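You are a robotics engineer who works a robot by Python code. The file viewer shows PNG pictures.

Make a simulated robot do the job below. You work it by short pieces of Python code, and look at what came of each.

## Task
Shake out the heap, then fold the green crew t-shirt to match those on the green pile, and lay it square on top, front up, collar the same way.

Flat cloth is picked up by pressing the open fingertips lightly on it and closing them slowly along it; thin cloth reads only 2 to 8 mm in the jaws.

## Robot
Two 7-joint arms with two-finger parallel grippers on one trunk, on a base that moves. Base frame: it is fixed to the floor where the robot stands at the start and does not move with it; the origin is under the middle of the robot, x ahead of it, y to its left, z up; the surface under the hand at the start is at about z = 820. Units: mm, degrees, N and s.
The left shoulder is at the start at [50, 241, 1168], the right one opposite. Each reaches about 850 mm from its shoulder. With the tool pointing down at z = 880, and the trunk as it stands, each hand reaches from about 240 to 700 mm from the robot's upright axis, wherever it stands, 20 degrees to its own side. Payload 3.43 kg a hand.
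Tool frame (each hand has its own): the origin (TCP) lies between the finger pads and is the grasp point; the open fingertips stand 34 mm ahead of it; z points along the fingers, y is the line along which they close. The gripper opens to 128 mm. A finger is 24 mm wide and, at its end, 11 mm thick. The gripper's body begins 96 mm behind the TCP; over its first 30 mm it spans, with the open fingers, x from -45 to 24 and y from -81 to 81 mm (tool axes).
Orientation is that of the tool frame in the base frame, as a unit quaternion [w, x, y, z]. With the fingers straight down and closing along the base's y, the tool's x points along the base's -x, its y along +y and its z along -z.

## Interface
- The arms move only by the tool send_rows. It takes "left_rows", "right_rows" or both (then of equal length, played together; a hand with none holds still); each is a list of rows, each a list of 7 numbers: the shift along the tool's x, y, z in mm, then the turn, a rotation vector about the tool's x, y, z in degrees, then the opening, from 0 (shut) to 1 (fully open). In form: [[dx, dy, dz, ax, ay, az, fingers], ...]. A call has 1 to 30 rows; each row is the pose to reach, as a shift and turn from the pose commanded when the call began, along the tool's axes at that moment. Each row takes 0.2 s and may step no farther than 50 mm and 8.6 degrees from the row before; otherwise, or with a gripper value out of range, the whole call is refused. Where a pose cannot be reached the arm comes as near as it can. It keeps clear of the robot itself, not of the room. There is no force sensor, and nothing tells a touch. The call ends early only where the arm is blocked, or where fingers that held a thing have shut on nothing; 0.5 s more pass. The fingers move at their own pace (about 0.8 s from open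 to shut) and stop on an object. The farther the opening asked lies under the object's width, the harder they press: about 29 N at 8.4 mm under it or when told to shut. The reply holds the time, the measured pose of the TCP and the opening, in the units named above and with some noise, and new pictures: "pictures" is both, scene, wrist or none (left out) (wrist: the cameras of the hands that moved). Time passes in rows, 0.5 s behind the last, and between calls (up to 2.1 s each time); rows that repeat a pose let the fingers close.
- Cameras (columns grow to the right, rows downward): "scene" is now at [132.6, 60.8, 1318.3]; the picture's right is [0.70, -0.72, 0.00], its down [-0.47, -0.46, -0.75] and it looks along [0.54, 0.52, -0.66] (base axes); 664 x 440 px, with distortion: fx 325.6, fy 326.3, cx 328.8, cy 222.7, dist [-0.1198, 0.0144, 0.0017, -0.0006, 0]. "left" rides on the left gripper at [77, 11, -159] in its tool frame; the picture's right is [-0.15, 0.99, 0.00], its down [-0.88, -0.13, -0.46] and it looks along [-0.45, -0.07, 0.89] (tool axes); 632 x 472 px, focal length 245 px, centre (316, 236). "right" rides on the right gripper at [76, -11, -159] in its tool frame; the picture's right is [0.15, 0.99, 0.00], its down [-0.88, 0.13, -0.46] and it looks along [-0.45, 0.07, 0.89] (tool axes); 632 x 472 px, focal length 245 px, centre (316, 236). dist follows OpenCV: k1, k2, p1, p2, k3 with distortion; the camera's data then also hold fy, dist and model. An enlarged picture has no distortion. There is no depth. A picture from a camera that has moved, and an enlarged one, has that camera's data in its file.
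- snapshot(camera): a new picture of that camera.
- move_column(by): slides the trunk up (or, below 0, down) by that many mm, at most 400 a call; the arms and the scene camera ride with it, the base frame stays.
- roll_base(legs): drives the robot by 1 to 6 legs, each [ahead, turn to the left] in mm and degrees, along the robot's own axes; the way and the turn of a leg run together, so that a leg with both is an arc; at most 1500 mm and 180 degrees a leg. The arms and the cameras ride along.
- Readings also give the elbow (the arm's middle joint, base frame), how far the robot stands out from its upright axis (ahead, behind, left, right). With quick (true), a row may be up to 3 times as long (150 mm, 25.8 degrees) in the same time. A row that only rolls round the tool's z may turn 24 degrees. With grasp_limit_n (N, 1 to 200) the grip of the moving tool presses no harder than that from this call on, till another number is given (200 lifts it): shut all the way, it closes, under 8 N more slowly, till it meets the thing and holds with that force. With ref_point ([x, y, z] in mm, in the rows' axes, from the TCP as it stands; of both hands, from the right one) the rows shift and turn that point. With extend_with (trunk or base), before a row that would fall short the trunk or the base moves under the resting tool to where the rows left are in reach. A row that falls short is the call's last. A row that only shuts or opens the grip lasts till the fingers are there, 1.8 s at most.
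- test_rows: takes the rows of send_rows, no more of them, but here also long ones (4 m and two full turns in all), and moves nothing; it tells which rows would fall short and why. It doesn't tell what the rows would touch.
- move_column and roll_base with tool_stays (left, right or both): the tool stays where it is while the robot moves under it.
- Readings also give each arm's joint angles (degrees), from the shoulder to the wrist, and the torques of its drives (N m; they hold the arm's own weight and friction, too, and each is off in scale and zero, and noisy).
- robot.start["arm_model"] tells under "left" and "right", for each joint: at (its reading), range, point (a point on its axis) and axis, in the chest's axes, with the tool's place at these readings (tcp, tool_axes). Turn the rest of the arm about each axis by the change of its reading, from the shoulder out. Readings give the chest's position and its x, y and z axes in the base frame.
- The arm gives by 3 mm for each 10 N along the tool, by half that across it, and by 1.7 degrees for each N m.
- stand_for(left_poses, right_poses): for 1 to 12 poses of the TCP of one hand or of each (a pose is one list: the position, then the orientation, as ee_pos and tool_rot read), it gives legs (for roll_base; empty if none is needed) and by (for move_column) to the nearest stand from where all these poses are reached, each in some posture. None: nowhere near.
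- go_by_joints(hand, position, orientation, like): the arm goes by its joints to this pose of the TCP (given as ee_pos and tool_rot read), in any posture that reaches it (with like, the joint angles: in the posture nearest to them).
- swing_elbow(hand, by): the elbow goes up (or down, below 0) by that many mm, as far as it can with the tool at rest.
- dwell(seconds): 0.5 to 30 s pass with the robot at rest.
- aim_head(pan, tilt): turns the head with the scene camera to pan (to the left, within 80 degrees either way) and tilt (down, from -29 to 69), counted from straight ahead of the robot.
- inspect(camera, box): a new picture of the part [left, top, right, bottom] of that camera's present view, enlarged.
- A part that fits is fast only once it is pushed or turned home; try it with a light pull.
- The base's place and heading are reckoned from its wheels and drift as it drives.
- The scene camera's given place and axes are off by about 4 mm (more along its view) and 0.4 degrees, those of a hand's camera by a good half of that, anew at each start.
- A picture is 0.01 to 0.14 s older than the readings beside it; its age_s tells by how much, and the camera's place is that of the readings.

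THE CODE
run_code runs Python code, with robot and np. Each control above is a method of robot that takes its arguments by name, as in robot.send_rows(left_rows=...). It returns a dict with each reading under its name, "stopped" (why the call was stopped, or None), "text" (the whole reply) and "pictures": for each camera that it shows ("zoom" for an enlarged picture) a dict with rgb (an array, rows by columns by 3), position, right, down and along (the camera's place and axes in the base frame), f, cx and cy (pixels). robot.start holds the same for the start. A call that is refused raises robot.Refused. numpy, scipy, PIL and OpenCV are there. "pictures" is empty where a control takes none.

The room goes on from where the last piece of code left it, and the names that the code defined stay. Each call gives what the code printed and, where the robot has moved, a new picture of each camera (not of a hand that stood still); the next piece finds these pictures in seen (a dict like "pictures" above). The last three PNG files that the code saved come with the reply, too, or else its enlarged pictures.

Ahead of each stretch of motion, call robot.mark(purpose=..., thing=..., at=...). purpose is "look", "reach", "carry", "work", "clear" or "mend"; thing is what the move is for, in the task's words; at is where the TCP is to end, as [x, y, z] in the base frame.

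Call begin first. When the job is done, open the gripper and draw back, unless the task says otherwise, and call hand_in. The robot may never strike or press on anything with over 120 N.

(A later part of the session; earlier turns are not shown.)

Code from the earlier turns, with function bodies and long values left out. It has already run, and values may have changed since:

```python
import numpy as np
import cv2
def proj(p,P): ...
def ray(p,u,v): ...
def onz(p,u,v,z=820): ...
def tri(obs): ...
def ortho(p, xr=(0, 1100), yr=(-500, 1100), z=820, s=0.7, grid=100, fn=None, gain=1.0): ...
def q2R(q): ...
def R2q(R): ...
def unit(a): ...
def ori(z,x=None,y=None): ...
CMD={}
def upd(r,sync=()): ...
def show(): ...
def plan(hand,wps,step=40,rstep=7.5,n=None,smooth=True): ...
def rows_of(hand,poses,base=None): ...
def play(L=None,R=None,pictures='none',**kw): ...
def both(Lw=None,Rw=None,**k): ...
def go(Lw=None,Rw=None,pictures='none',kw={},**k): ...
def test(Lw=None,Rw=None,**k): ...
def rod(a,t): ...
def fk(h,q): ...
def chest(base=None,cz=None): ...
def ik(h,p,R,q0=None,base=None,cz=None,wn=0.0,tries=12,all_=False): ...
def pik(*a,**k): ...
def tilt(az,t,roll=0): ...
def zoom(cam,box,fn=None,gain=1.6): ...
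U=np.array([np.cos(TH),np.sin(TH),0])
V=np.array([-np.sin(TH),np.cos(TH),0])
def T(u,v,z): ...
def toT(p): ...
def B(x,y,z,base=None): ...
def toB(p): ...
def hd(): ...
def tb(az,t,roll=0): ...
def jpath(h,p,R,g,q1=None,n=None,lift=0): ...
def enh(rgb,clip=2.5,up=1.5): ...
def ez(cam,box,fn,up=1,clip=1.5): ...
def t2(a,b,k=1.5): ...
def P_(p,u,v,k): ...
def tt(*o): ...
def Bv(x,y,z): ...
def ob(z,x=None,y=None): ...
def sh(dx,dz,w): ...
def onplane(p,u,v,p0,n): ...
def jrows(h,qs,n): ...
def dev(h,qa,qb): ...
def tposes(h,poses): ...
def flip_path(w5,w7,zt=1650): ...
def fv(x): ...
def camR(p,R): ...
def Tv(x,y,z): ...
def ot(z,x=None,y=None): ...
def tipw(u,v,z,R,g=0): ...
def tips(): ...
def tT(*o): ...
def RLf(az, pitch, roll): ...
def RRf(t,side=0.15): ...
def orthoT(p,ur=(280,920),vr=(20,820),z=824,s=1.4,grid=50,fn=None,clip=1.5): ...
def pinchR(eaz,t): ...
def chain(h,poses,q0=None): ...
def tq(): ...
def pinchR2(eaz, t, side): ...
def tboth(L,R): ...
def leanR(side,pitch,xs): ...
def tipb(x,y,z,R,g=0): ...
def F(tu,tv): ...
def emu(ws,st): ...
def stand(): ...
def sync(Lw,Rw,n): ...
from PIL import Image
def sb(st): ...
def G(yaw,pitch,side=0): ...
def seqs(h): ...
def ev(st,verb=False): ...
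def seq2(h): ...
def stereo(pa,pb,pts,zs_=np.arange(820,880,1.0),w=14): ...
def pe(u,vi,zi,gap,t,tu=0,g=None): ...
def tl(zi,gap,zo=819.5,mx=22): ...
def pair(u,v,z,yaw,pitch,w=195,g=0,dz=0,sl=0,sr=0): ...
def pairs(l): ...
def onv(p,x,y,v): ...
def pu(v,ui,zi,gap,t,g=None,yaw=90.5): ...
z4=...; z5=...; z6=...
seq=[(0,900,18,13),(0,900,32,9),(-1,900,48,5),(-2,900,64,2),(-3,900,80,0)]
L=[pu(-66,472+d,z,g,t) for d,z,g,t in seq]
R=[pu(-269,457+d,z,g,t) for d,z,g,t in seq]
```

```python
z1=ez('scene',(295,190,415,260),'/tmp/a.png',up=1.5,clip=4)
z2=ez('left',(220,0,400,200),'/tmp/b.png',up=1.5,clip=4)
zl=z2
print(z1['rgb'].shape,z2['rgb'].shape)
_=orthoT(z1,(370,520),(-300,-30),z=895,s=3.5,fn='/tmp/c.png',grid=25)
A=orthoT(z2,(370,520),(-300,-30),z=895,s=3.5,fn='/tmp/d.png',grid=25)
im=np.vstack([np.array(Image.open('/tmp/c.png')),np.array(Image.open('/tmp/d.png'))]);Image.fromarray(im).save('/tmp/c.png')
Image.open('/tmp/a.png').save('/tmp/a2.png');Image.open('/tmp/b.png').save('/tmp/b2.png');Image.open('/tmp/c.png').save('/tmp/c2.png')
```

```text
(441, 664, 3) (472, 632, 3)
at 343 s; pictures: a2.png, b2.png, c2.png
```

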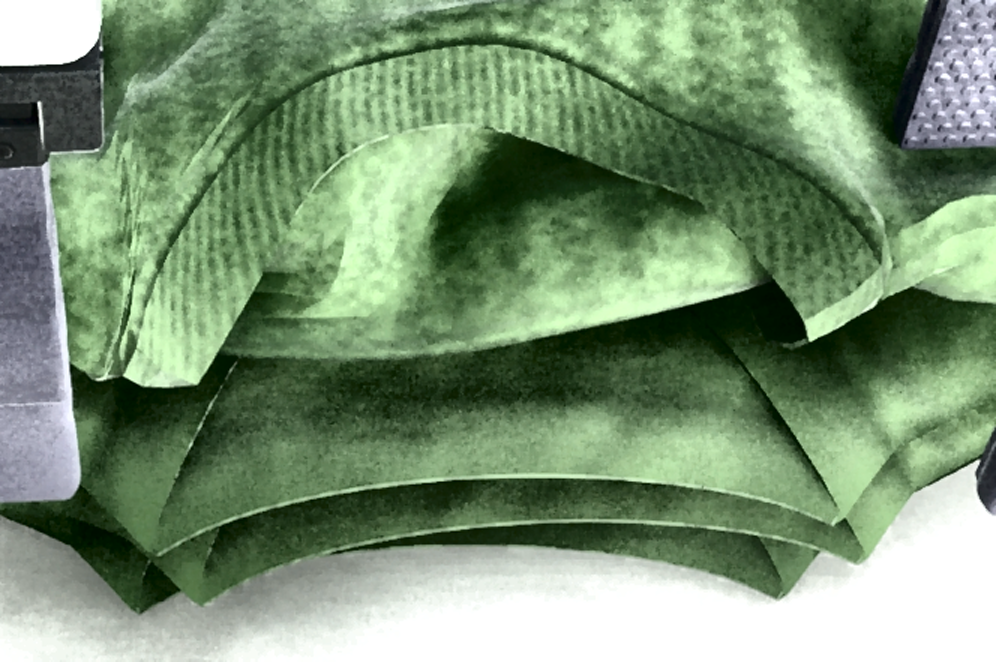

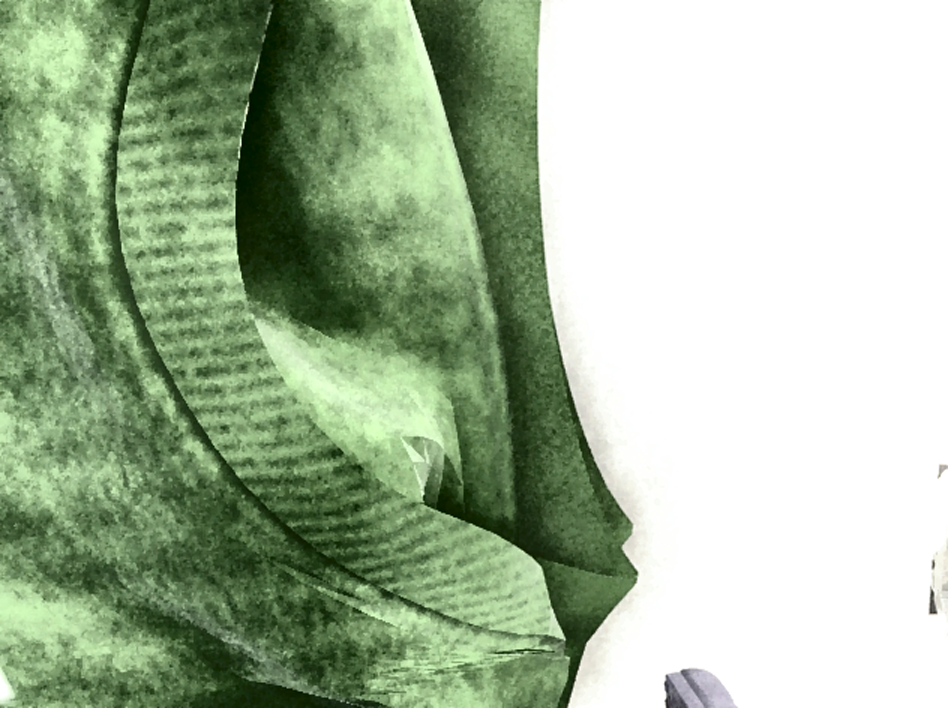

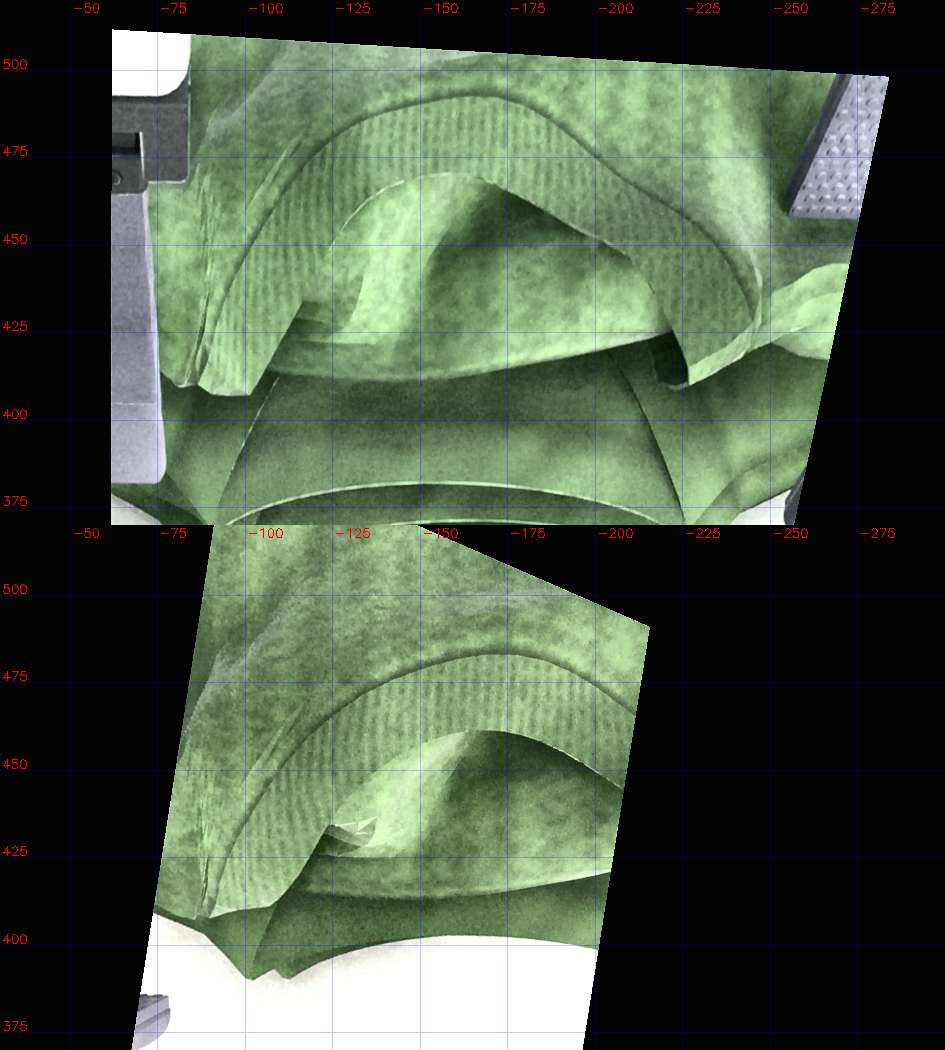

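```python
Lw=[tipw(429,-66,925,G(90.5,0),0.62),tipw(425,-85,965,G(90.5,0),0.5),tipw(420,-120,985,G(90.5,0),0.4)]
Rw=[tipw(414,-269,925,G(90.5,0),0.62),tipw(410,-310,975,G(82,3),0.62),tipw(400,-400,1020,G(65,8),0.62)]
L,R=sync(Lw,Rw,7)
if tboth(L,R):
    r=play(L,R);show();print(tips())
    z1=ez('scene',(250,85,460,275),'/tmp/a.png',up=1.5,clip=3)
    z2=ez('left',(60,0,460,300),'/tmp/b.png',up=1.5,clip=3)
```

```text
every row is in reach
left [ 434.7  -29.  1019.2] cmd [ 435.8  -29.3 1019. ] z [-0. -0. -1.] x [ 0.2  -0.98  0.  ] w 51.4 q [ 109.   10. -108.   88.  -70.   76.  -14.] el [290.0, 227.0, 1318.0]
right [ 471.9 -310.1 1053.4] cmd [ 471.2 -310.1 1053.7] z [ 0.11  0.09 -0.99] x [ 0.61 -0.8  -0.  ] w 79.8 q [ 90.  64. -78. 112. -88.  94. 110.] el [271.0, -569.0, 1227.0]
base [-9.7, -98.3, 8.6] chest [-8.3, -95.2, 1221.6] out [510.0, 280.0, 340.0, 580.0] trav [-394.0, 7.0] head [0.0, 55.9] t 345.3 stopped None
[array([ 418.9, -119.5,  985.2]), array([ 400.7, -400. , 1019.7])]
at 345 s; pictures: scene, right, left, a.png, b.png
```

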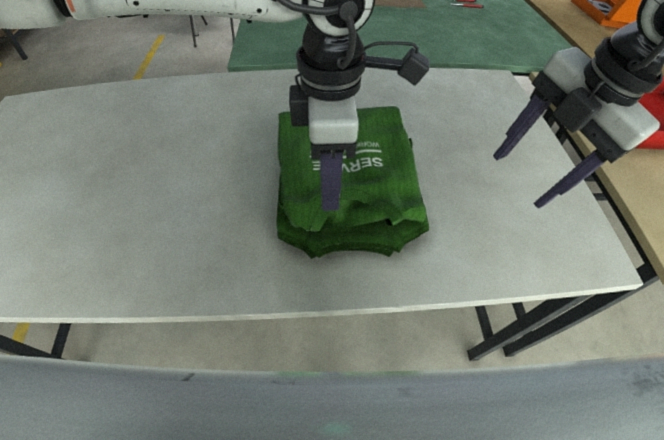

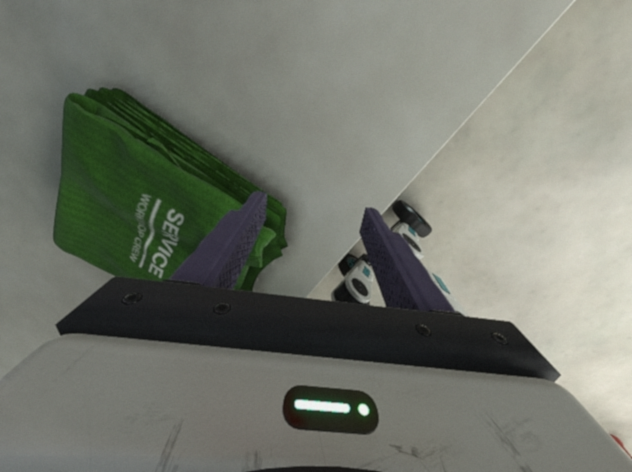

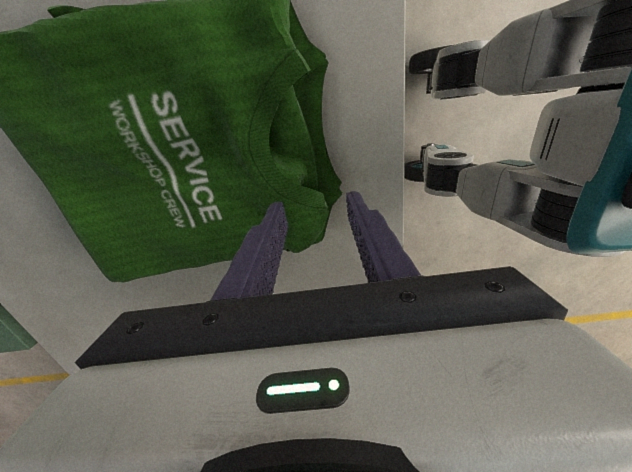

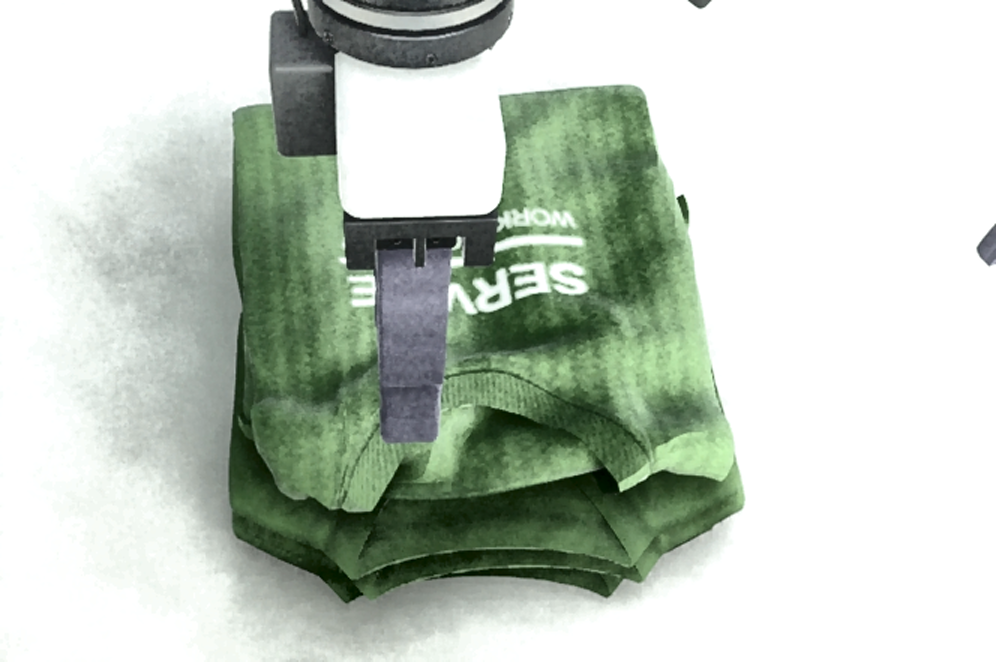

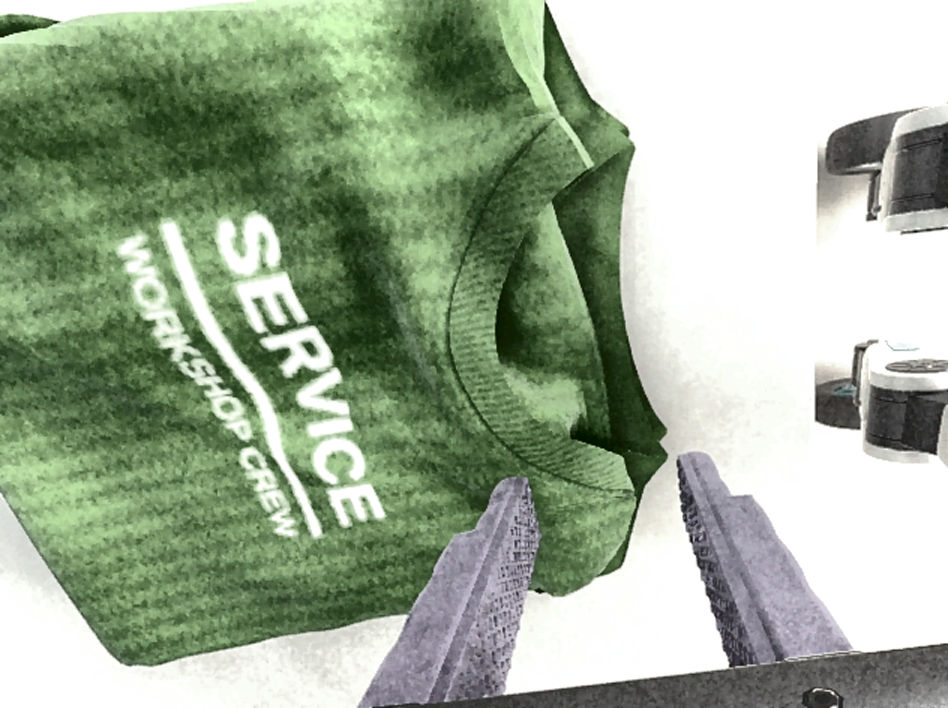

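```python
z3=ez('right',(40,70,320,300),'/tmp/c.png',up=1.5,clip=4)
zs=zoom('scene',(270,170,440,265));zl=zoom('left',(200,0,400,260))
def st2(pa,pb,pts,z0=895,zs_=np.arange(860,930,1.0),w=8):
    ga=[cv2.cvtColor(p['rgb'],cv2.COLOR_RGB2GRAY).astype(np.float32) for p in (pa,pb)]
    du,dv=np.meshgrid(np.arange(-w,w+1,0.5),np.arange(-w,w+1,0.5))
    for (u,v) in pts:
        d=T(u,v,z0)-pa['position'];best=[]
        for z in zs_:
            X=pa['position']+d*(z-pa['position'][2])/d[2];Pw=X+du[...,None]*U+dv[...,None]*V;I=[]
            for p,g in zip((pa,pb),ga):
                uv=proj(p,Pw).astype(np.float32);I.append(cv2.remap(g,uv[...,0],uv[...,1],cv2.INTER_LINEAR))
            a,b=[i-i.mean() for i in I];best.append(((a*b).sum()/np.sqrt((a*a).sum()*(b*b).sum()+1e-6),z,X))
        s=max(best,key=lambda t:t[0]);print((u,v),round(s[0],2),toT(s[2]).round())
st2(zl,zs,[(414,-150),(417,-175),(422,-205),(463,-165),(484,-165),(410,-100),(412,-226),(402,-160),(440,-140)])
A=orthoT(zs,(370,520),(-310,-20),z=895,s=3.3,fn='/tmp/e.png',grid=25)
A=orthoT(zl,(370,520),(-310,-20),z=895,s=3.3,fn='/tmp/d.png',grid=25)
im=np.vstack([np.array(Image.open('/tmp/e.png')),np.array(Image.open('/tmp/d.png'))]);Image.fromarray(im).save('/tmp/a.png')
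Image.open('/tmp/c.png').save('/tmp/c2.png');Image.open('/tmp/a.png').save('/tmp/a2.png')
A=orthoT([z2],(330,800),(-360,40),z=900,s=1.8,fn='/tmp/b2.png')
```

```text
(414, -150) 0.82 [ 414. -150.  892.]
(417, -175) 0.92 [ 417. -175.  895.]
(422, -205) 0.91 [ 422. -205.  896.]
(463, -165) 0.87 [ 461. -166.  903.]
(484, -165) 0.42 [ 479. -167.  913.]
(410, -100) 0.75 [410. -99. 891.]
(412, -226) 0.34 [ 411. -223.  928.]
(402, -160) 0.86 [ 402. -159.  891.]
(440, -140) 0.48 [ 441. -138.  886.]
at 345 s; pictures: c2.png, a2.png, b2.png
```

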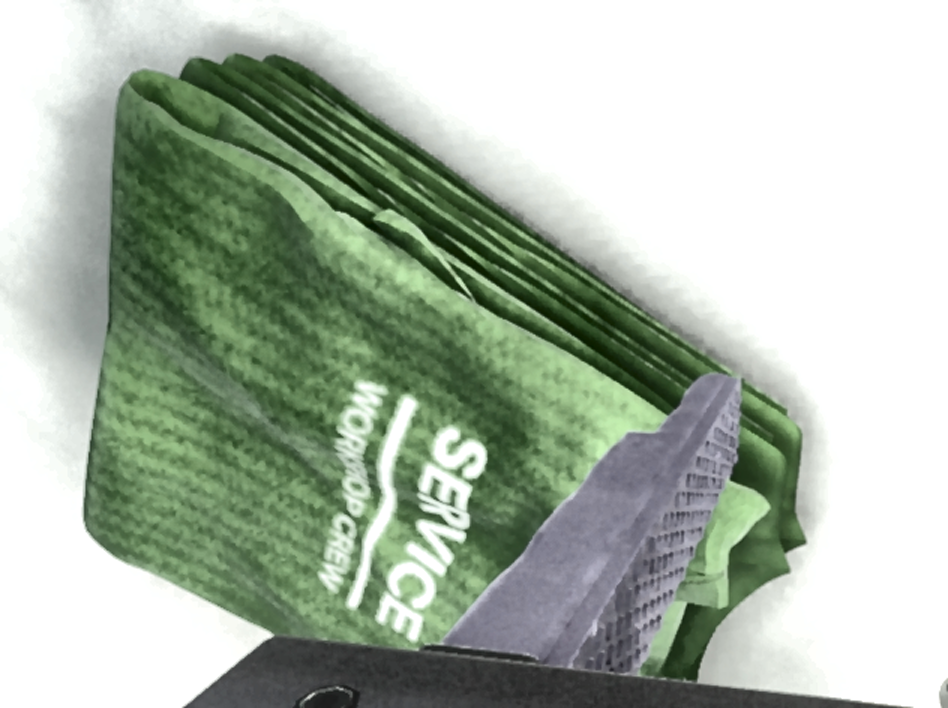

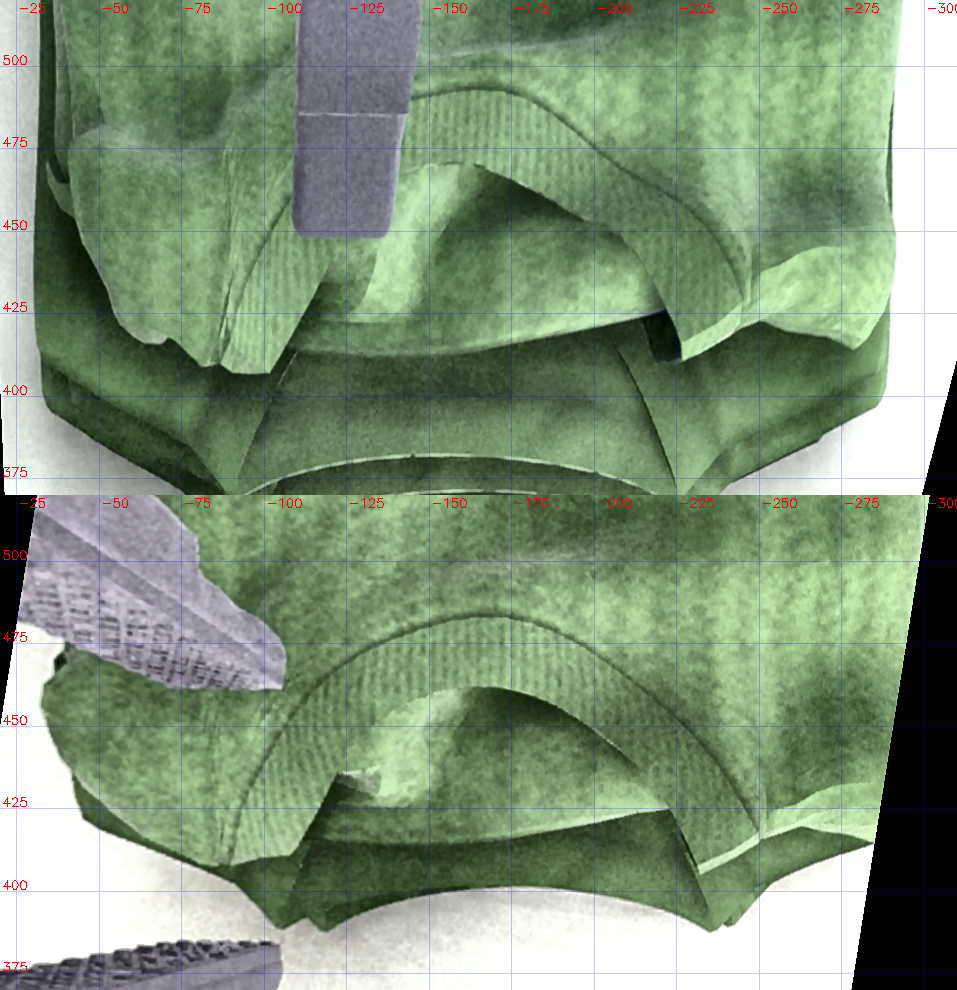

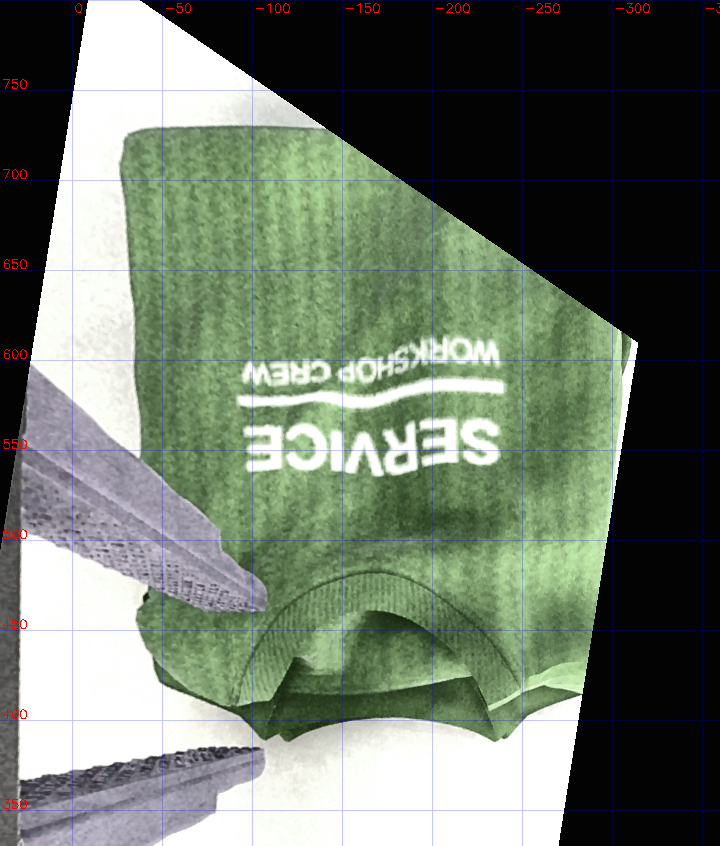

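```python
vc=-168
Lw=[pu(vc,452,930,48,-2),pu(vc,453,900,48,-3),pu(vc,454,886,48,-3)]
L=plan('left',Lw[:2],step=25)+[Lw[2]]
if tboth(L,None):
    robot.mark(purpose='mend',thing='tucked collar of the green crew t-shirt',at=list(Lw[-1][0].round()))
    r=play(L,None);show();print(tips(),tq()[0])
    z1=ez('scene',(295,180,415,260),'/tmp/a.png',up=1.5,clip=4)
    z2=ez('left',(200,20,440,260),'/tmp/b.png',up=1.5,clip=4)
    z3=ez('right',(170,180,330,300),'/tmp/c.png',up=1.5,clip=4)
```

```text
every row is in reach
left [456.9 -73.7 922.3] cmd [457.4 -73.8 921.2] z [-0.05 -0.01 -1.  ] x [ 0.2  -0.98 -0.  ] w 48.2 q [  97.   -2. -112.   72.  -73.   72.  -18.] el [314.0, 169.0, 1250.0]
right [ 471.4 -309.8 1053.4] cmd [ 471.2 -310.1 1053.7] z [ 0.11  0.09 -0.99] x [ 0.6 -0.8 -0. ] w 79.8 q [ 90.  63. -78. 112. -88.  94. 110.] el [272.0, -568.0, 1227.0]
base [-9.7, -98.3, 8.6] chest [-8.6, -95.2, 1221.7] out [540.0, 280.0, 300.0, 580.0] trav [-394.0, 7.0] head [0.0, 55.9] t 346.9 stopped None
[array([ 429.7, -167.8,  888.3]), array([ 400.2, -399.7, 1019.7])] [17.11  1.    6.42 -2.93 -0.09 -0.1  -0.09]
at 348 s; pictures: scene, left, a.png, b.png, c.png
```

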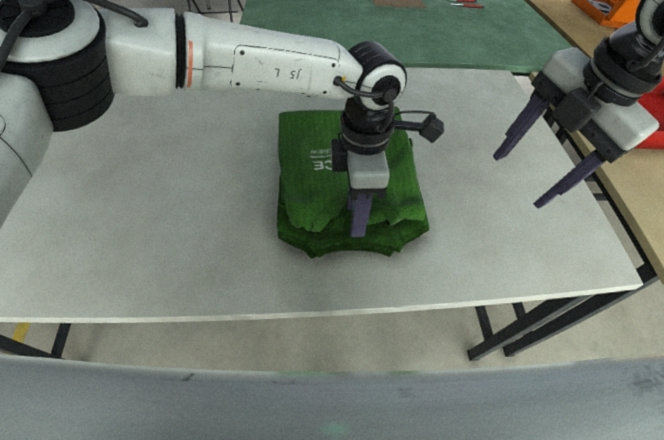

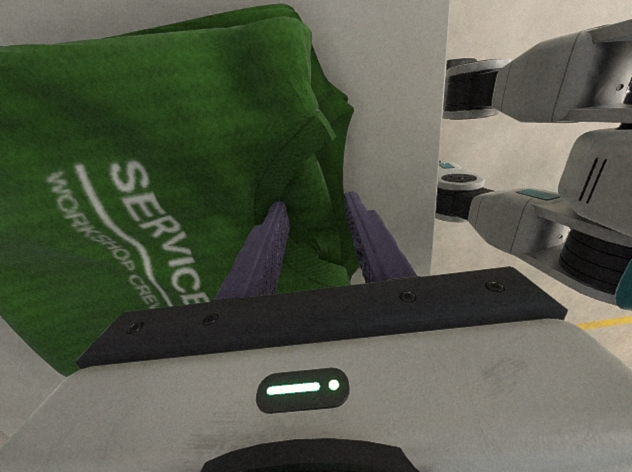

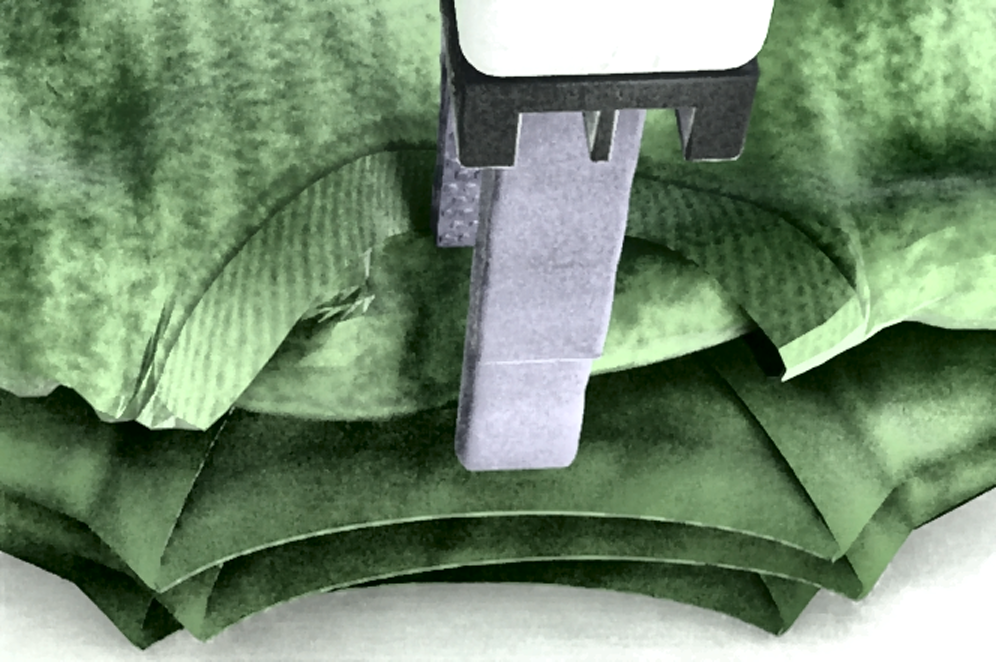

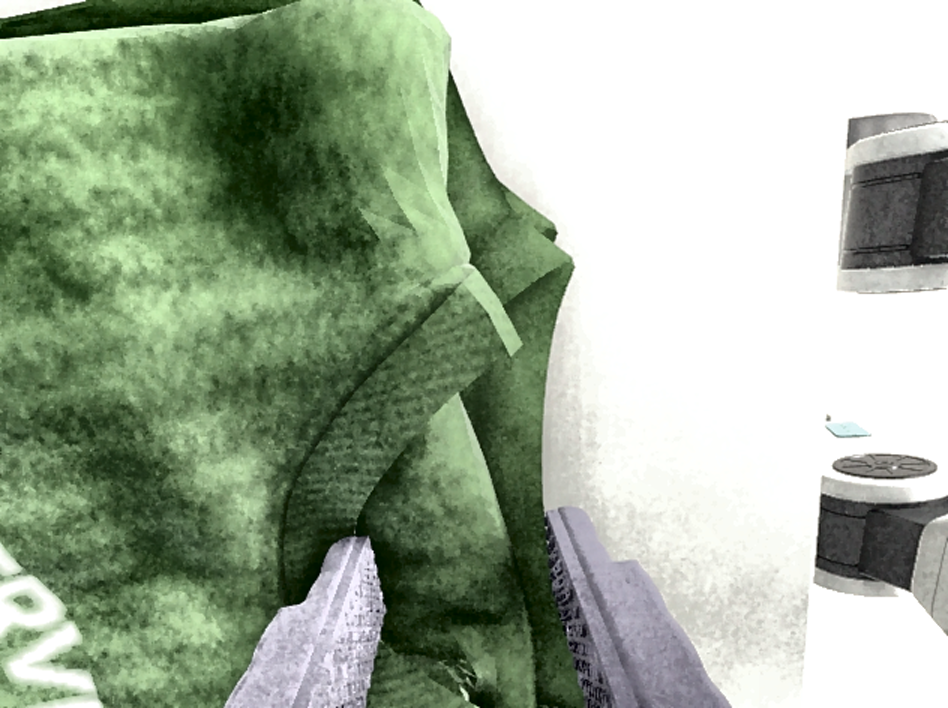

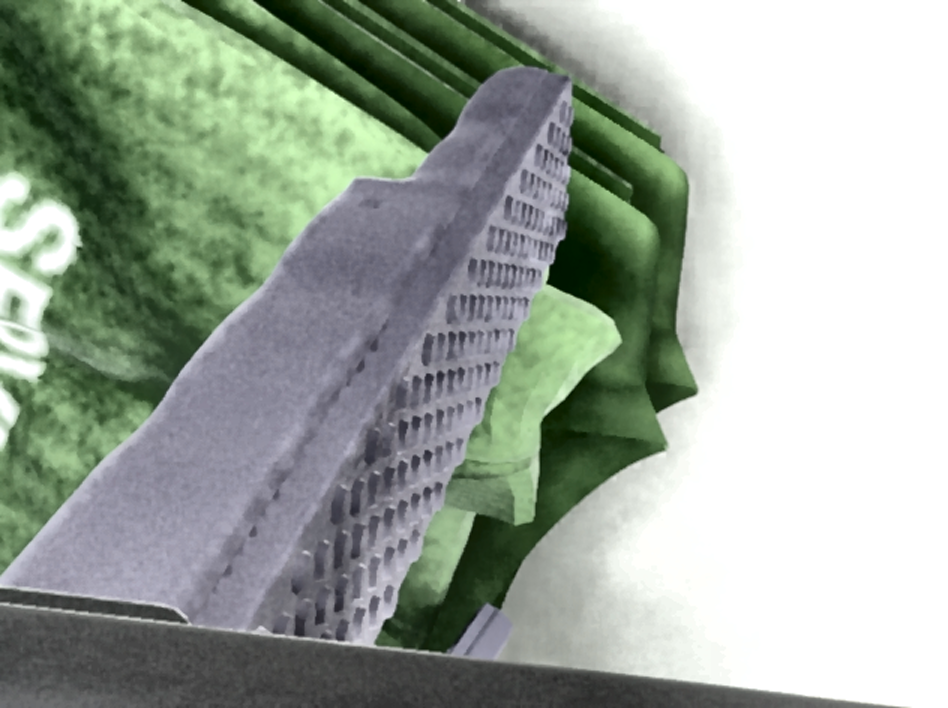

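```python
s=[(454,886,40,-3),(453,886,32,-3),(452,886,24,-3),(451,886,16,-3),(450,886,8,-3,0),(450,886,5,-3,0)]
L=[pu(vc,*a) for a in s]
r=play(L,None);print(r['left_gripper_width'],tips()[0])
z2=ez('left',(230,100,410,260),'/tmp/c.png',up=1.5,clip=4)
if r['left_gripper_width']>1.5:
    L=[pu(vc,449,895,5,-6,0),pu(vc,446,905,5,-10,0),pu(vc,443,913,5,-14,0)]
    r=play(L,None);print(r['left_gripper_width'],tips()[0])
z1=ez('scene',(295,180,415,260),'/tmp/a.png',up=1.5,clip=4)
z2=ez('left',(200,20,440,260),'/tmp/b.png',up=1.5,clip=4)
```

```text
3.0 [ 446.6 -168.1  887.2]
3.0 [ 439.8 -167.4  913.5]
at 354 s; pictures: scene, left, c.png, a.png, b.png
```

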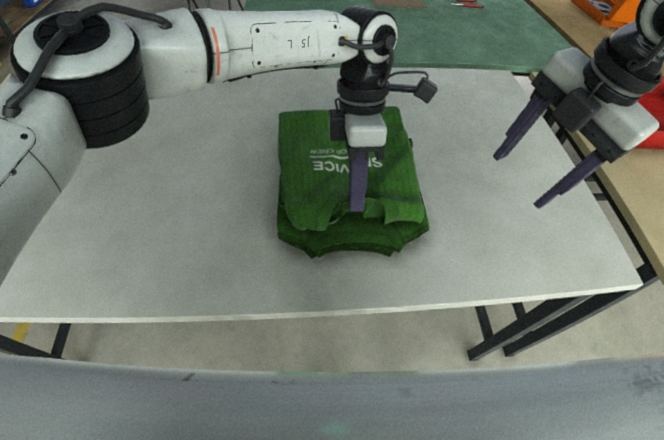

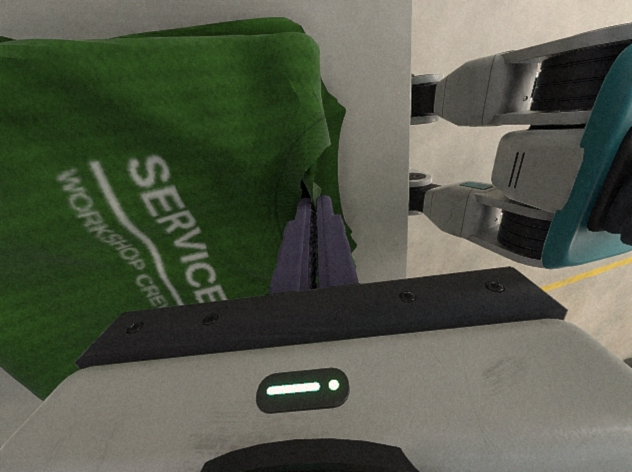

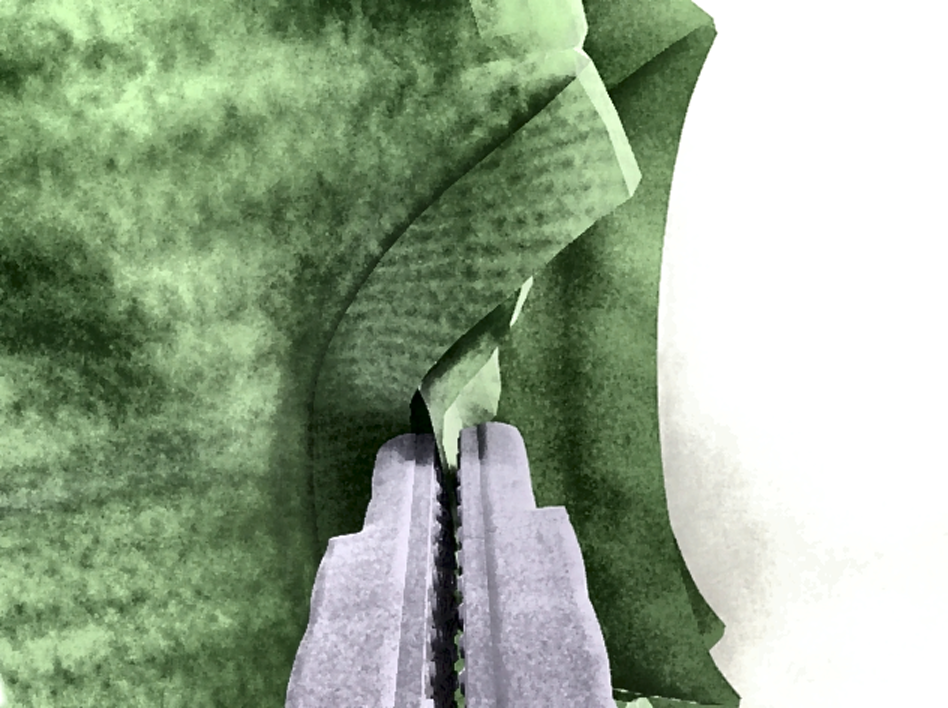

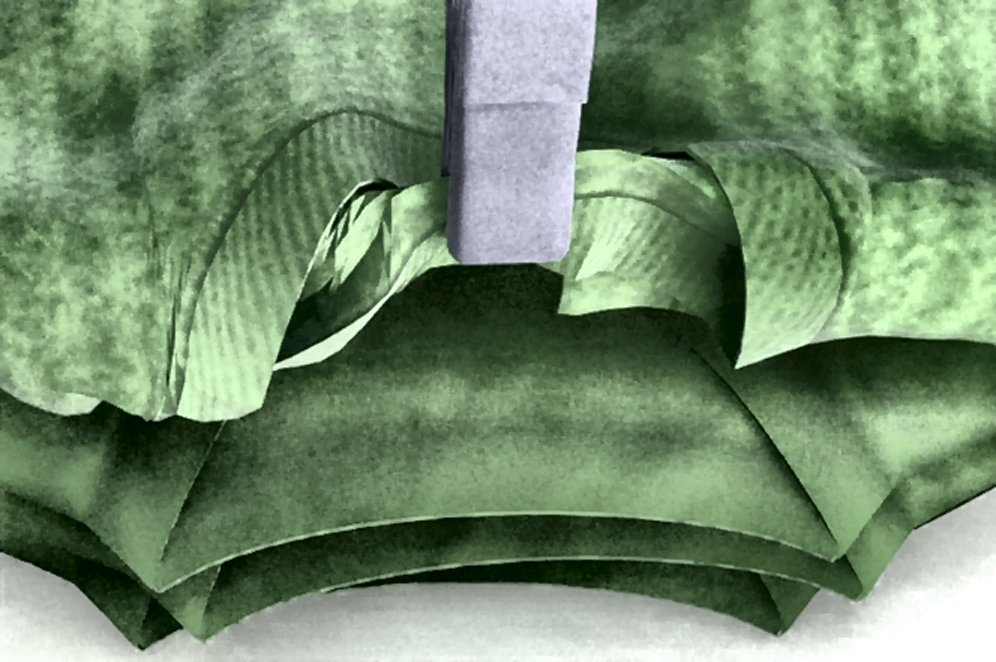

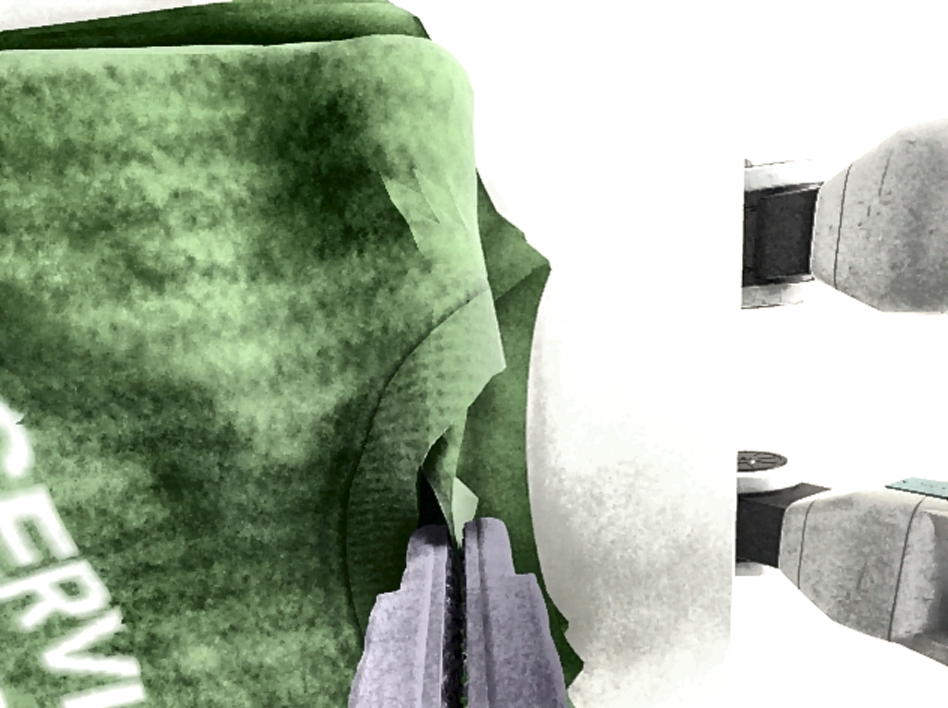

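```python
L=[pu(vc,441,922,5,-17,0),pu(vc,439,931,5,-20,0),pu(vc,437,938,5,-23,0)]
if tboth(L,None):
    r=play(L,None);print(r['left_gripper_width'],tips()[0])
    z1=ez('scene',(280,175,430,265),'/tmp/a.png',up=1.5,clip=4)
    z2=ez('left',(200,20,440,260),'/tmp/b.png',up=1.5,clip=4)
    z3=ez('right',(170,180,330,300),'/tmp/c.png',up=1.5,clip=4)
```

```text
every row is in reach
3.0 [ 434.8 -167.1  939.6]
at 355 s; pictures: scene, left, a.png, b.png, c.png
```

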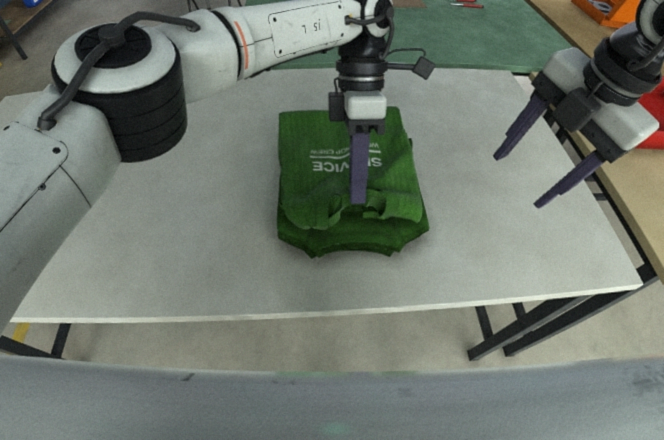

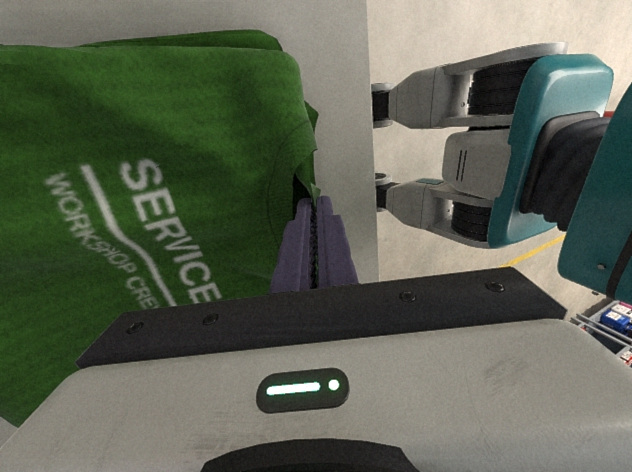

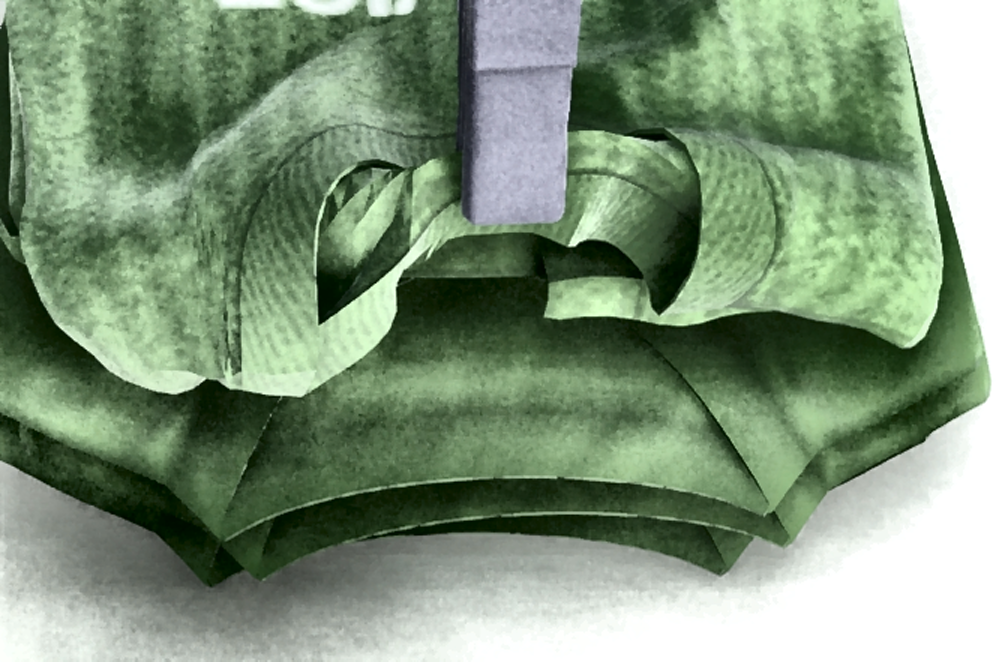

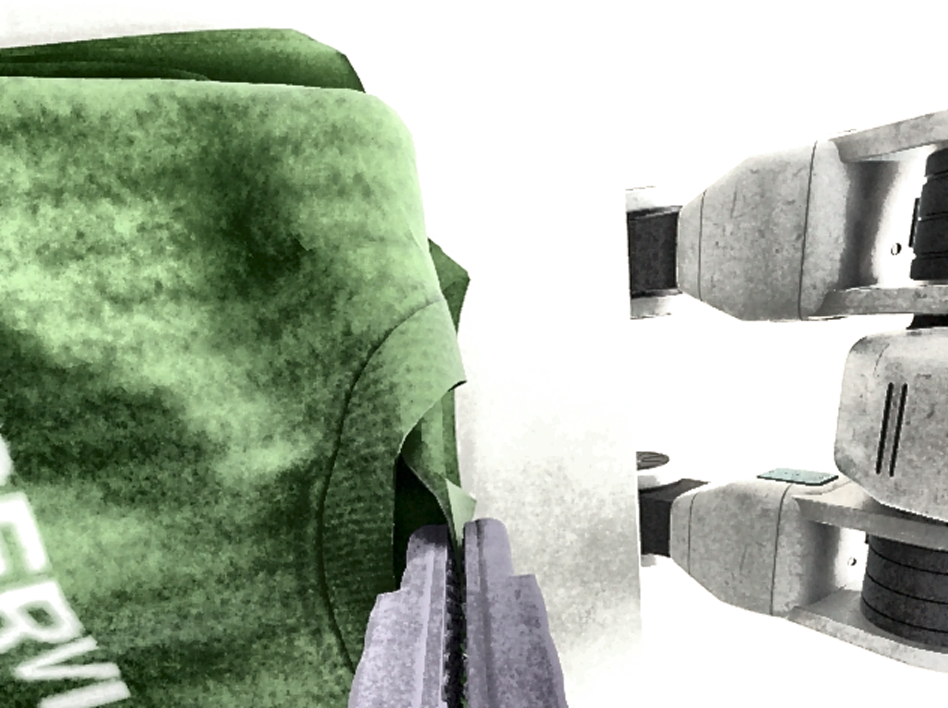

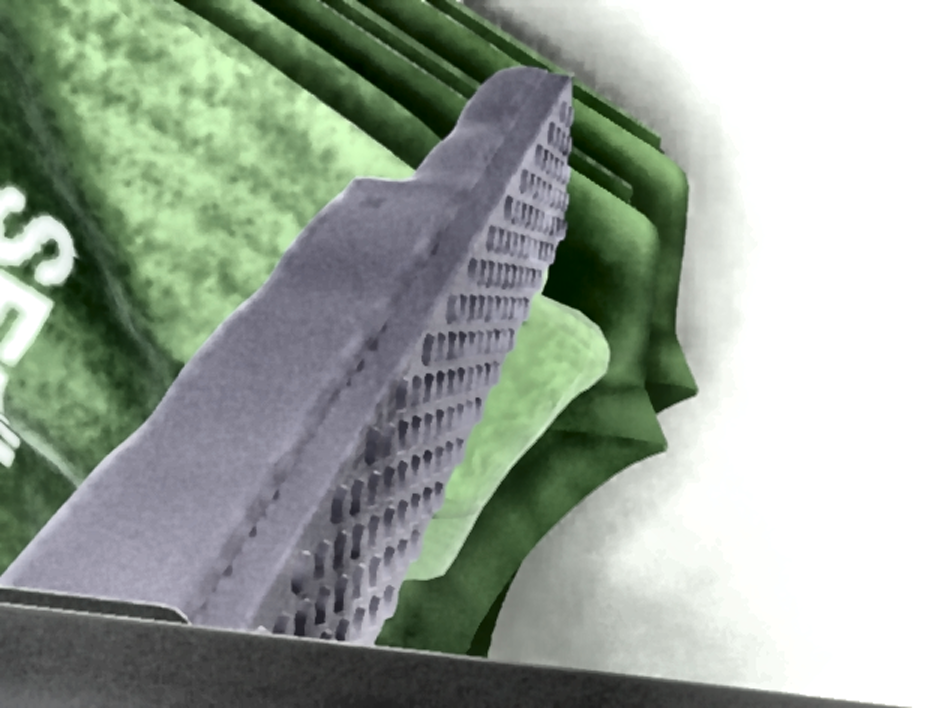

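```python
z1=ez('scene',(300,190,380,243),'/tmp/a.png',up=1.5,clip=2)
print(toT(onz(z1,0,0,890)).round())
for xy in [(310,395),(320,322),(240,385),(390,330)]:
    print(xy,[toT(onz(zoom_prev,xy[0]/1.5,xy[1]/1.5,z)).round() for z in(880,895,910)]) if 'zoom_prev' in globals() else None
```

```text
[502. -71. 890.]
at 355 s; pictures: a.png
```

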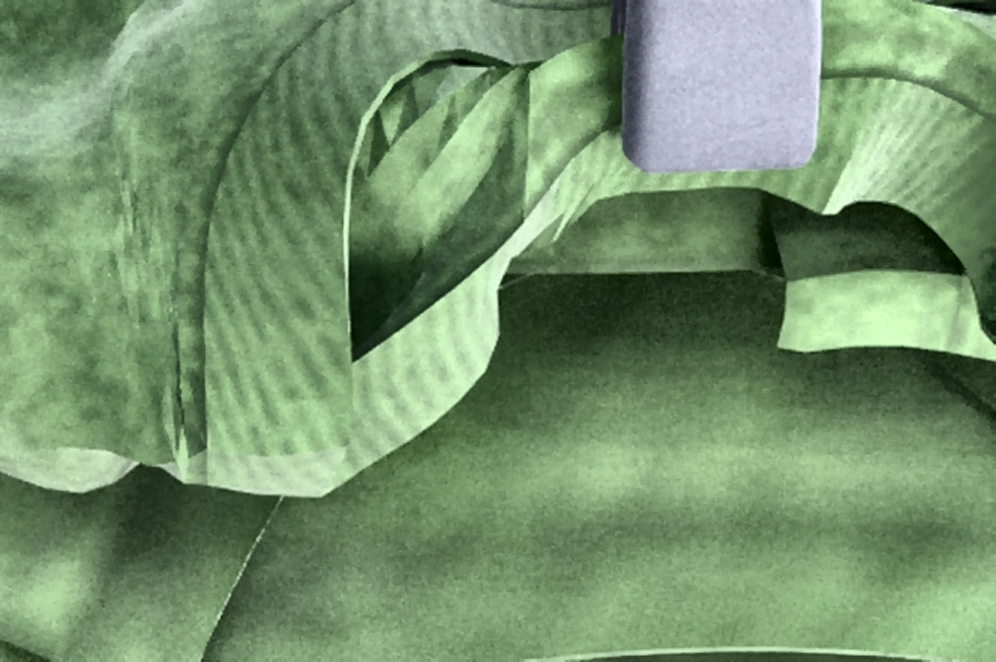

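```python
L=[pu(vc,432,928,5,-21,0),pu(vc,431,916,5,-18,0),pu(vc,435,905,5,-14,0),pu(vc,441,895,5,-9,0),pu(vc,447,887,5,-4,0)]
if tboth(L,None):
    r=play(L,None);print(r['left_gripper_width'],tips()[0],toT(CMD['left'][0]+CMD['left'][1].apply([0,0,34])).round(1),tq()[0])
    z1=ez('scene',(280,175,430,265),'/tmp/a.png',up=1.5,clip=4)
    z2=ez('left',(200,20,440,260),'/tmp/b.png',up=1.5,clip=4)
```

```text
every row is in reach
3.0 [ 444.7 -167.8  887.7] [ 444.5 -168.   887.2] [17.42  0.72  6.71 -3.68 -0.12 -0.04 -0.18]
at 358 s; pictures: scene, left, a.png, b.png
```

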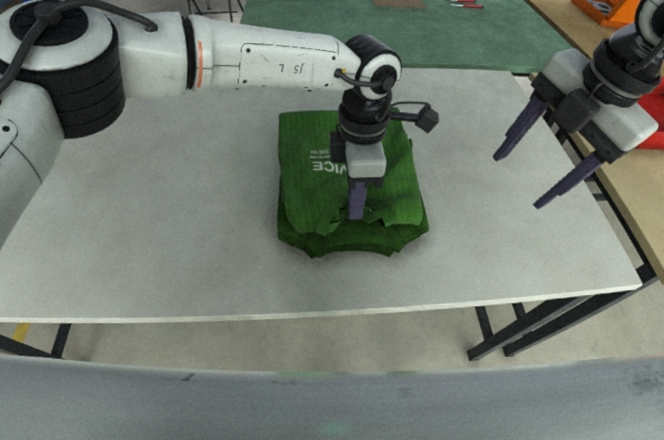

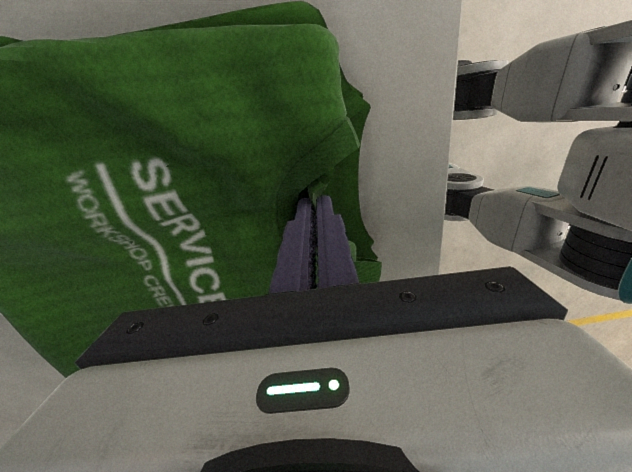

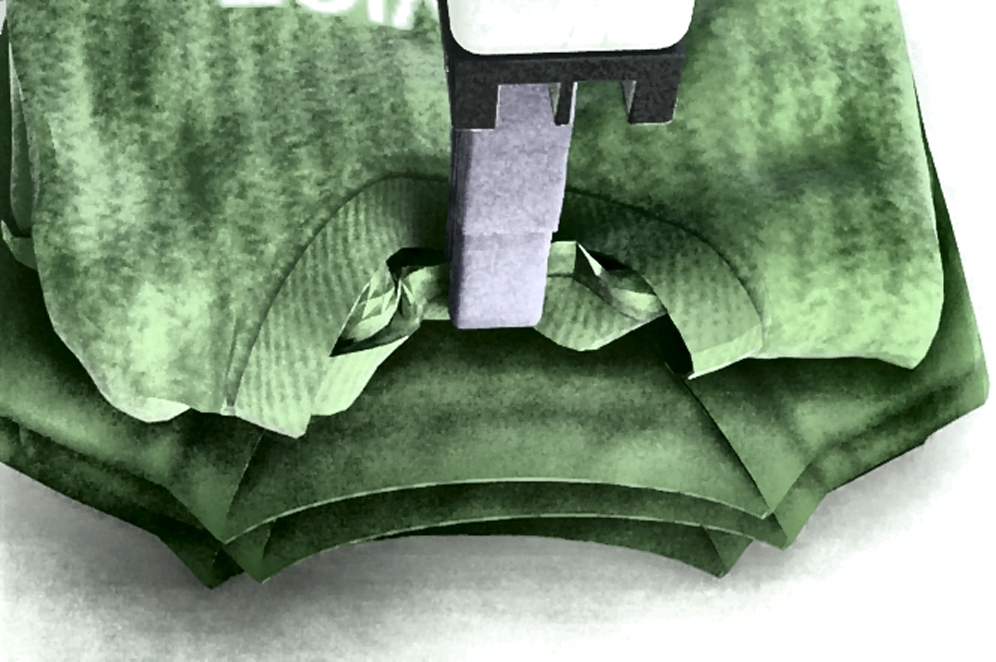

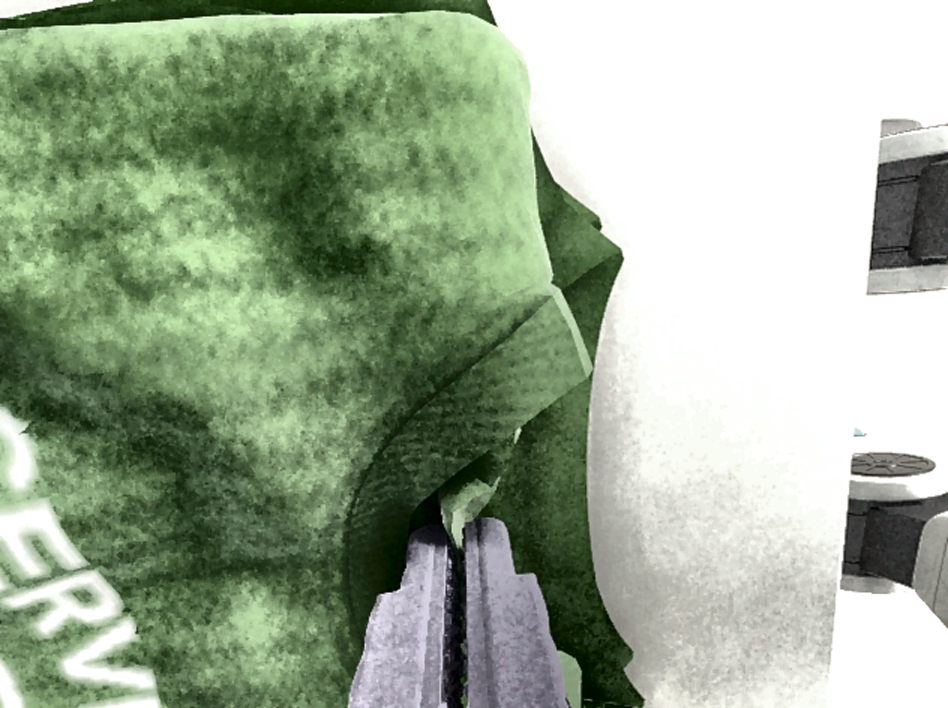

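```python
L=[pu(vc,447,886,5,3,0),pu(vc,447,885,5,10,0),pu(vc,447,885,8,16,0.07),pu(vc,447,885,14,18,14/128)]
if tboth(L,None):
    r=play(L,None);print(r['left_gripper_width'],tips()[0],toT(CMD['left'][0]+CMD['left'][1].apply([0,0,34])).round(1),tq()[0])
    z1=ez('scene',(280,175,430,265),'/tmp/a.png',up=1.5,clip=4)
    z2=ez('left',(220,80,420,260),'/tmp/b.png',up=1.5,clip=4)
```

```text
every row is in reach
13.7 [ 441.3 -167.9  883.2] [ 440.3 -168.   882.8] [14.42  1.63  6.78 -2.9   0.42  0.14 -0.1 ]
at 360 s; pictures: scene, left, a.png, b.png
```

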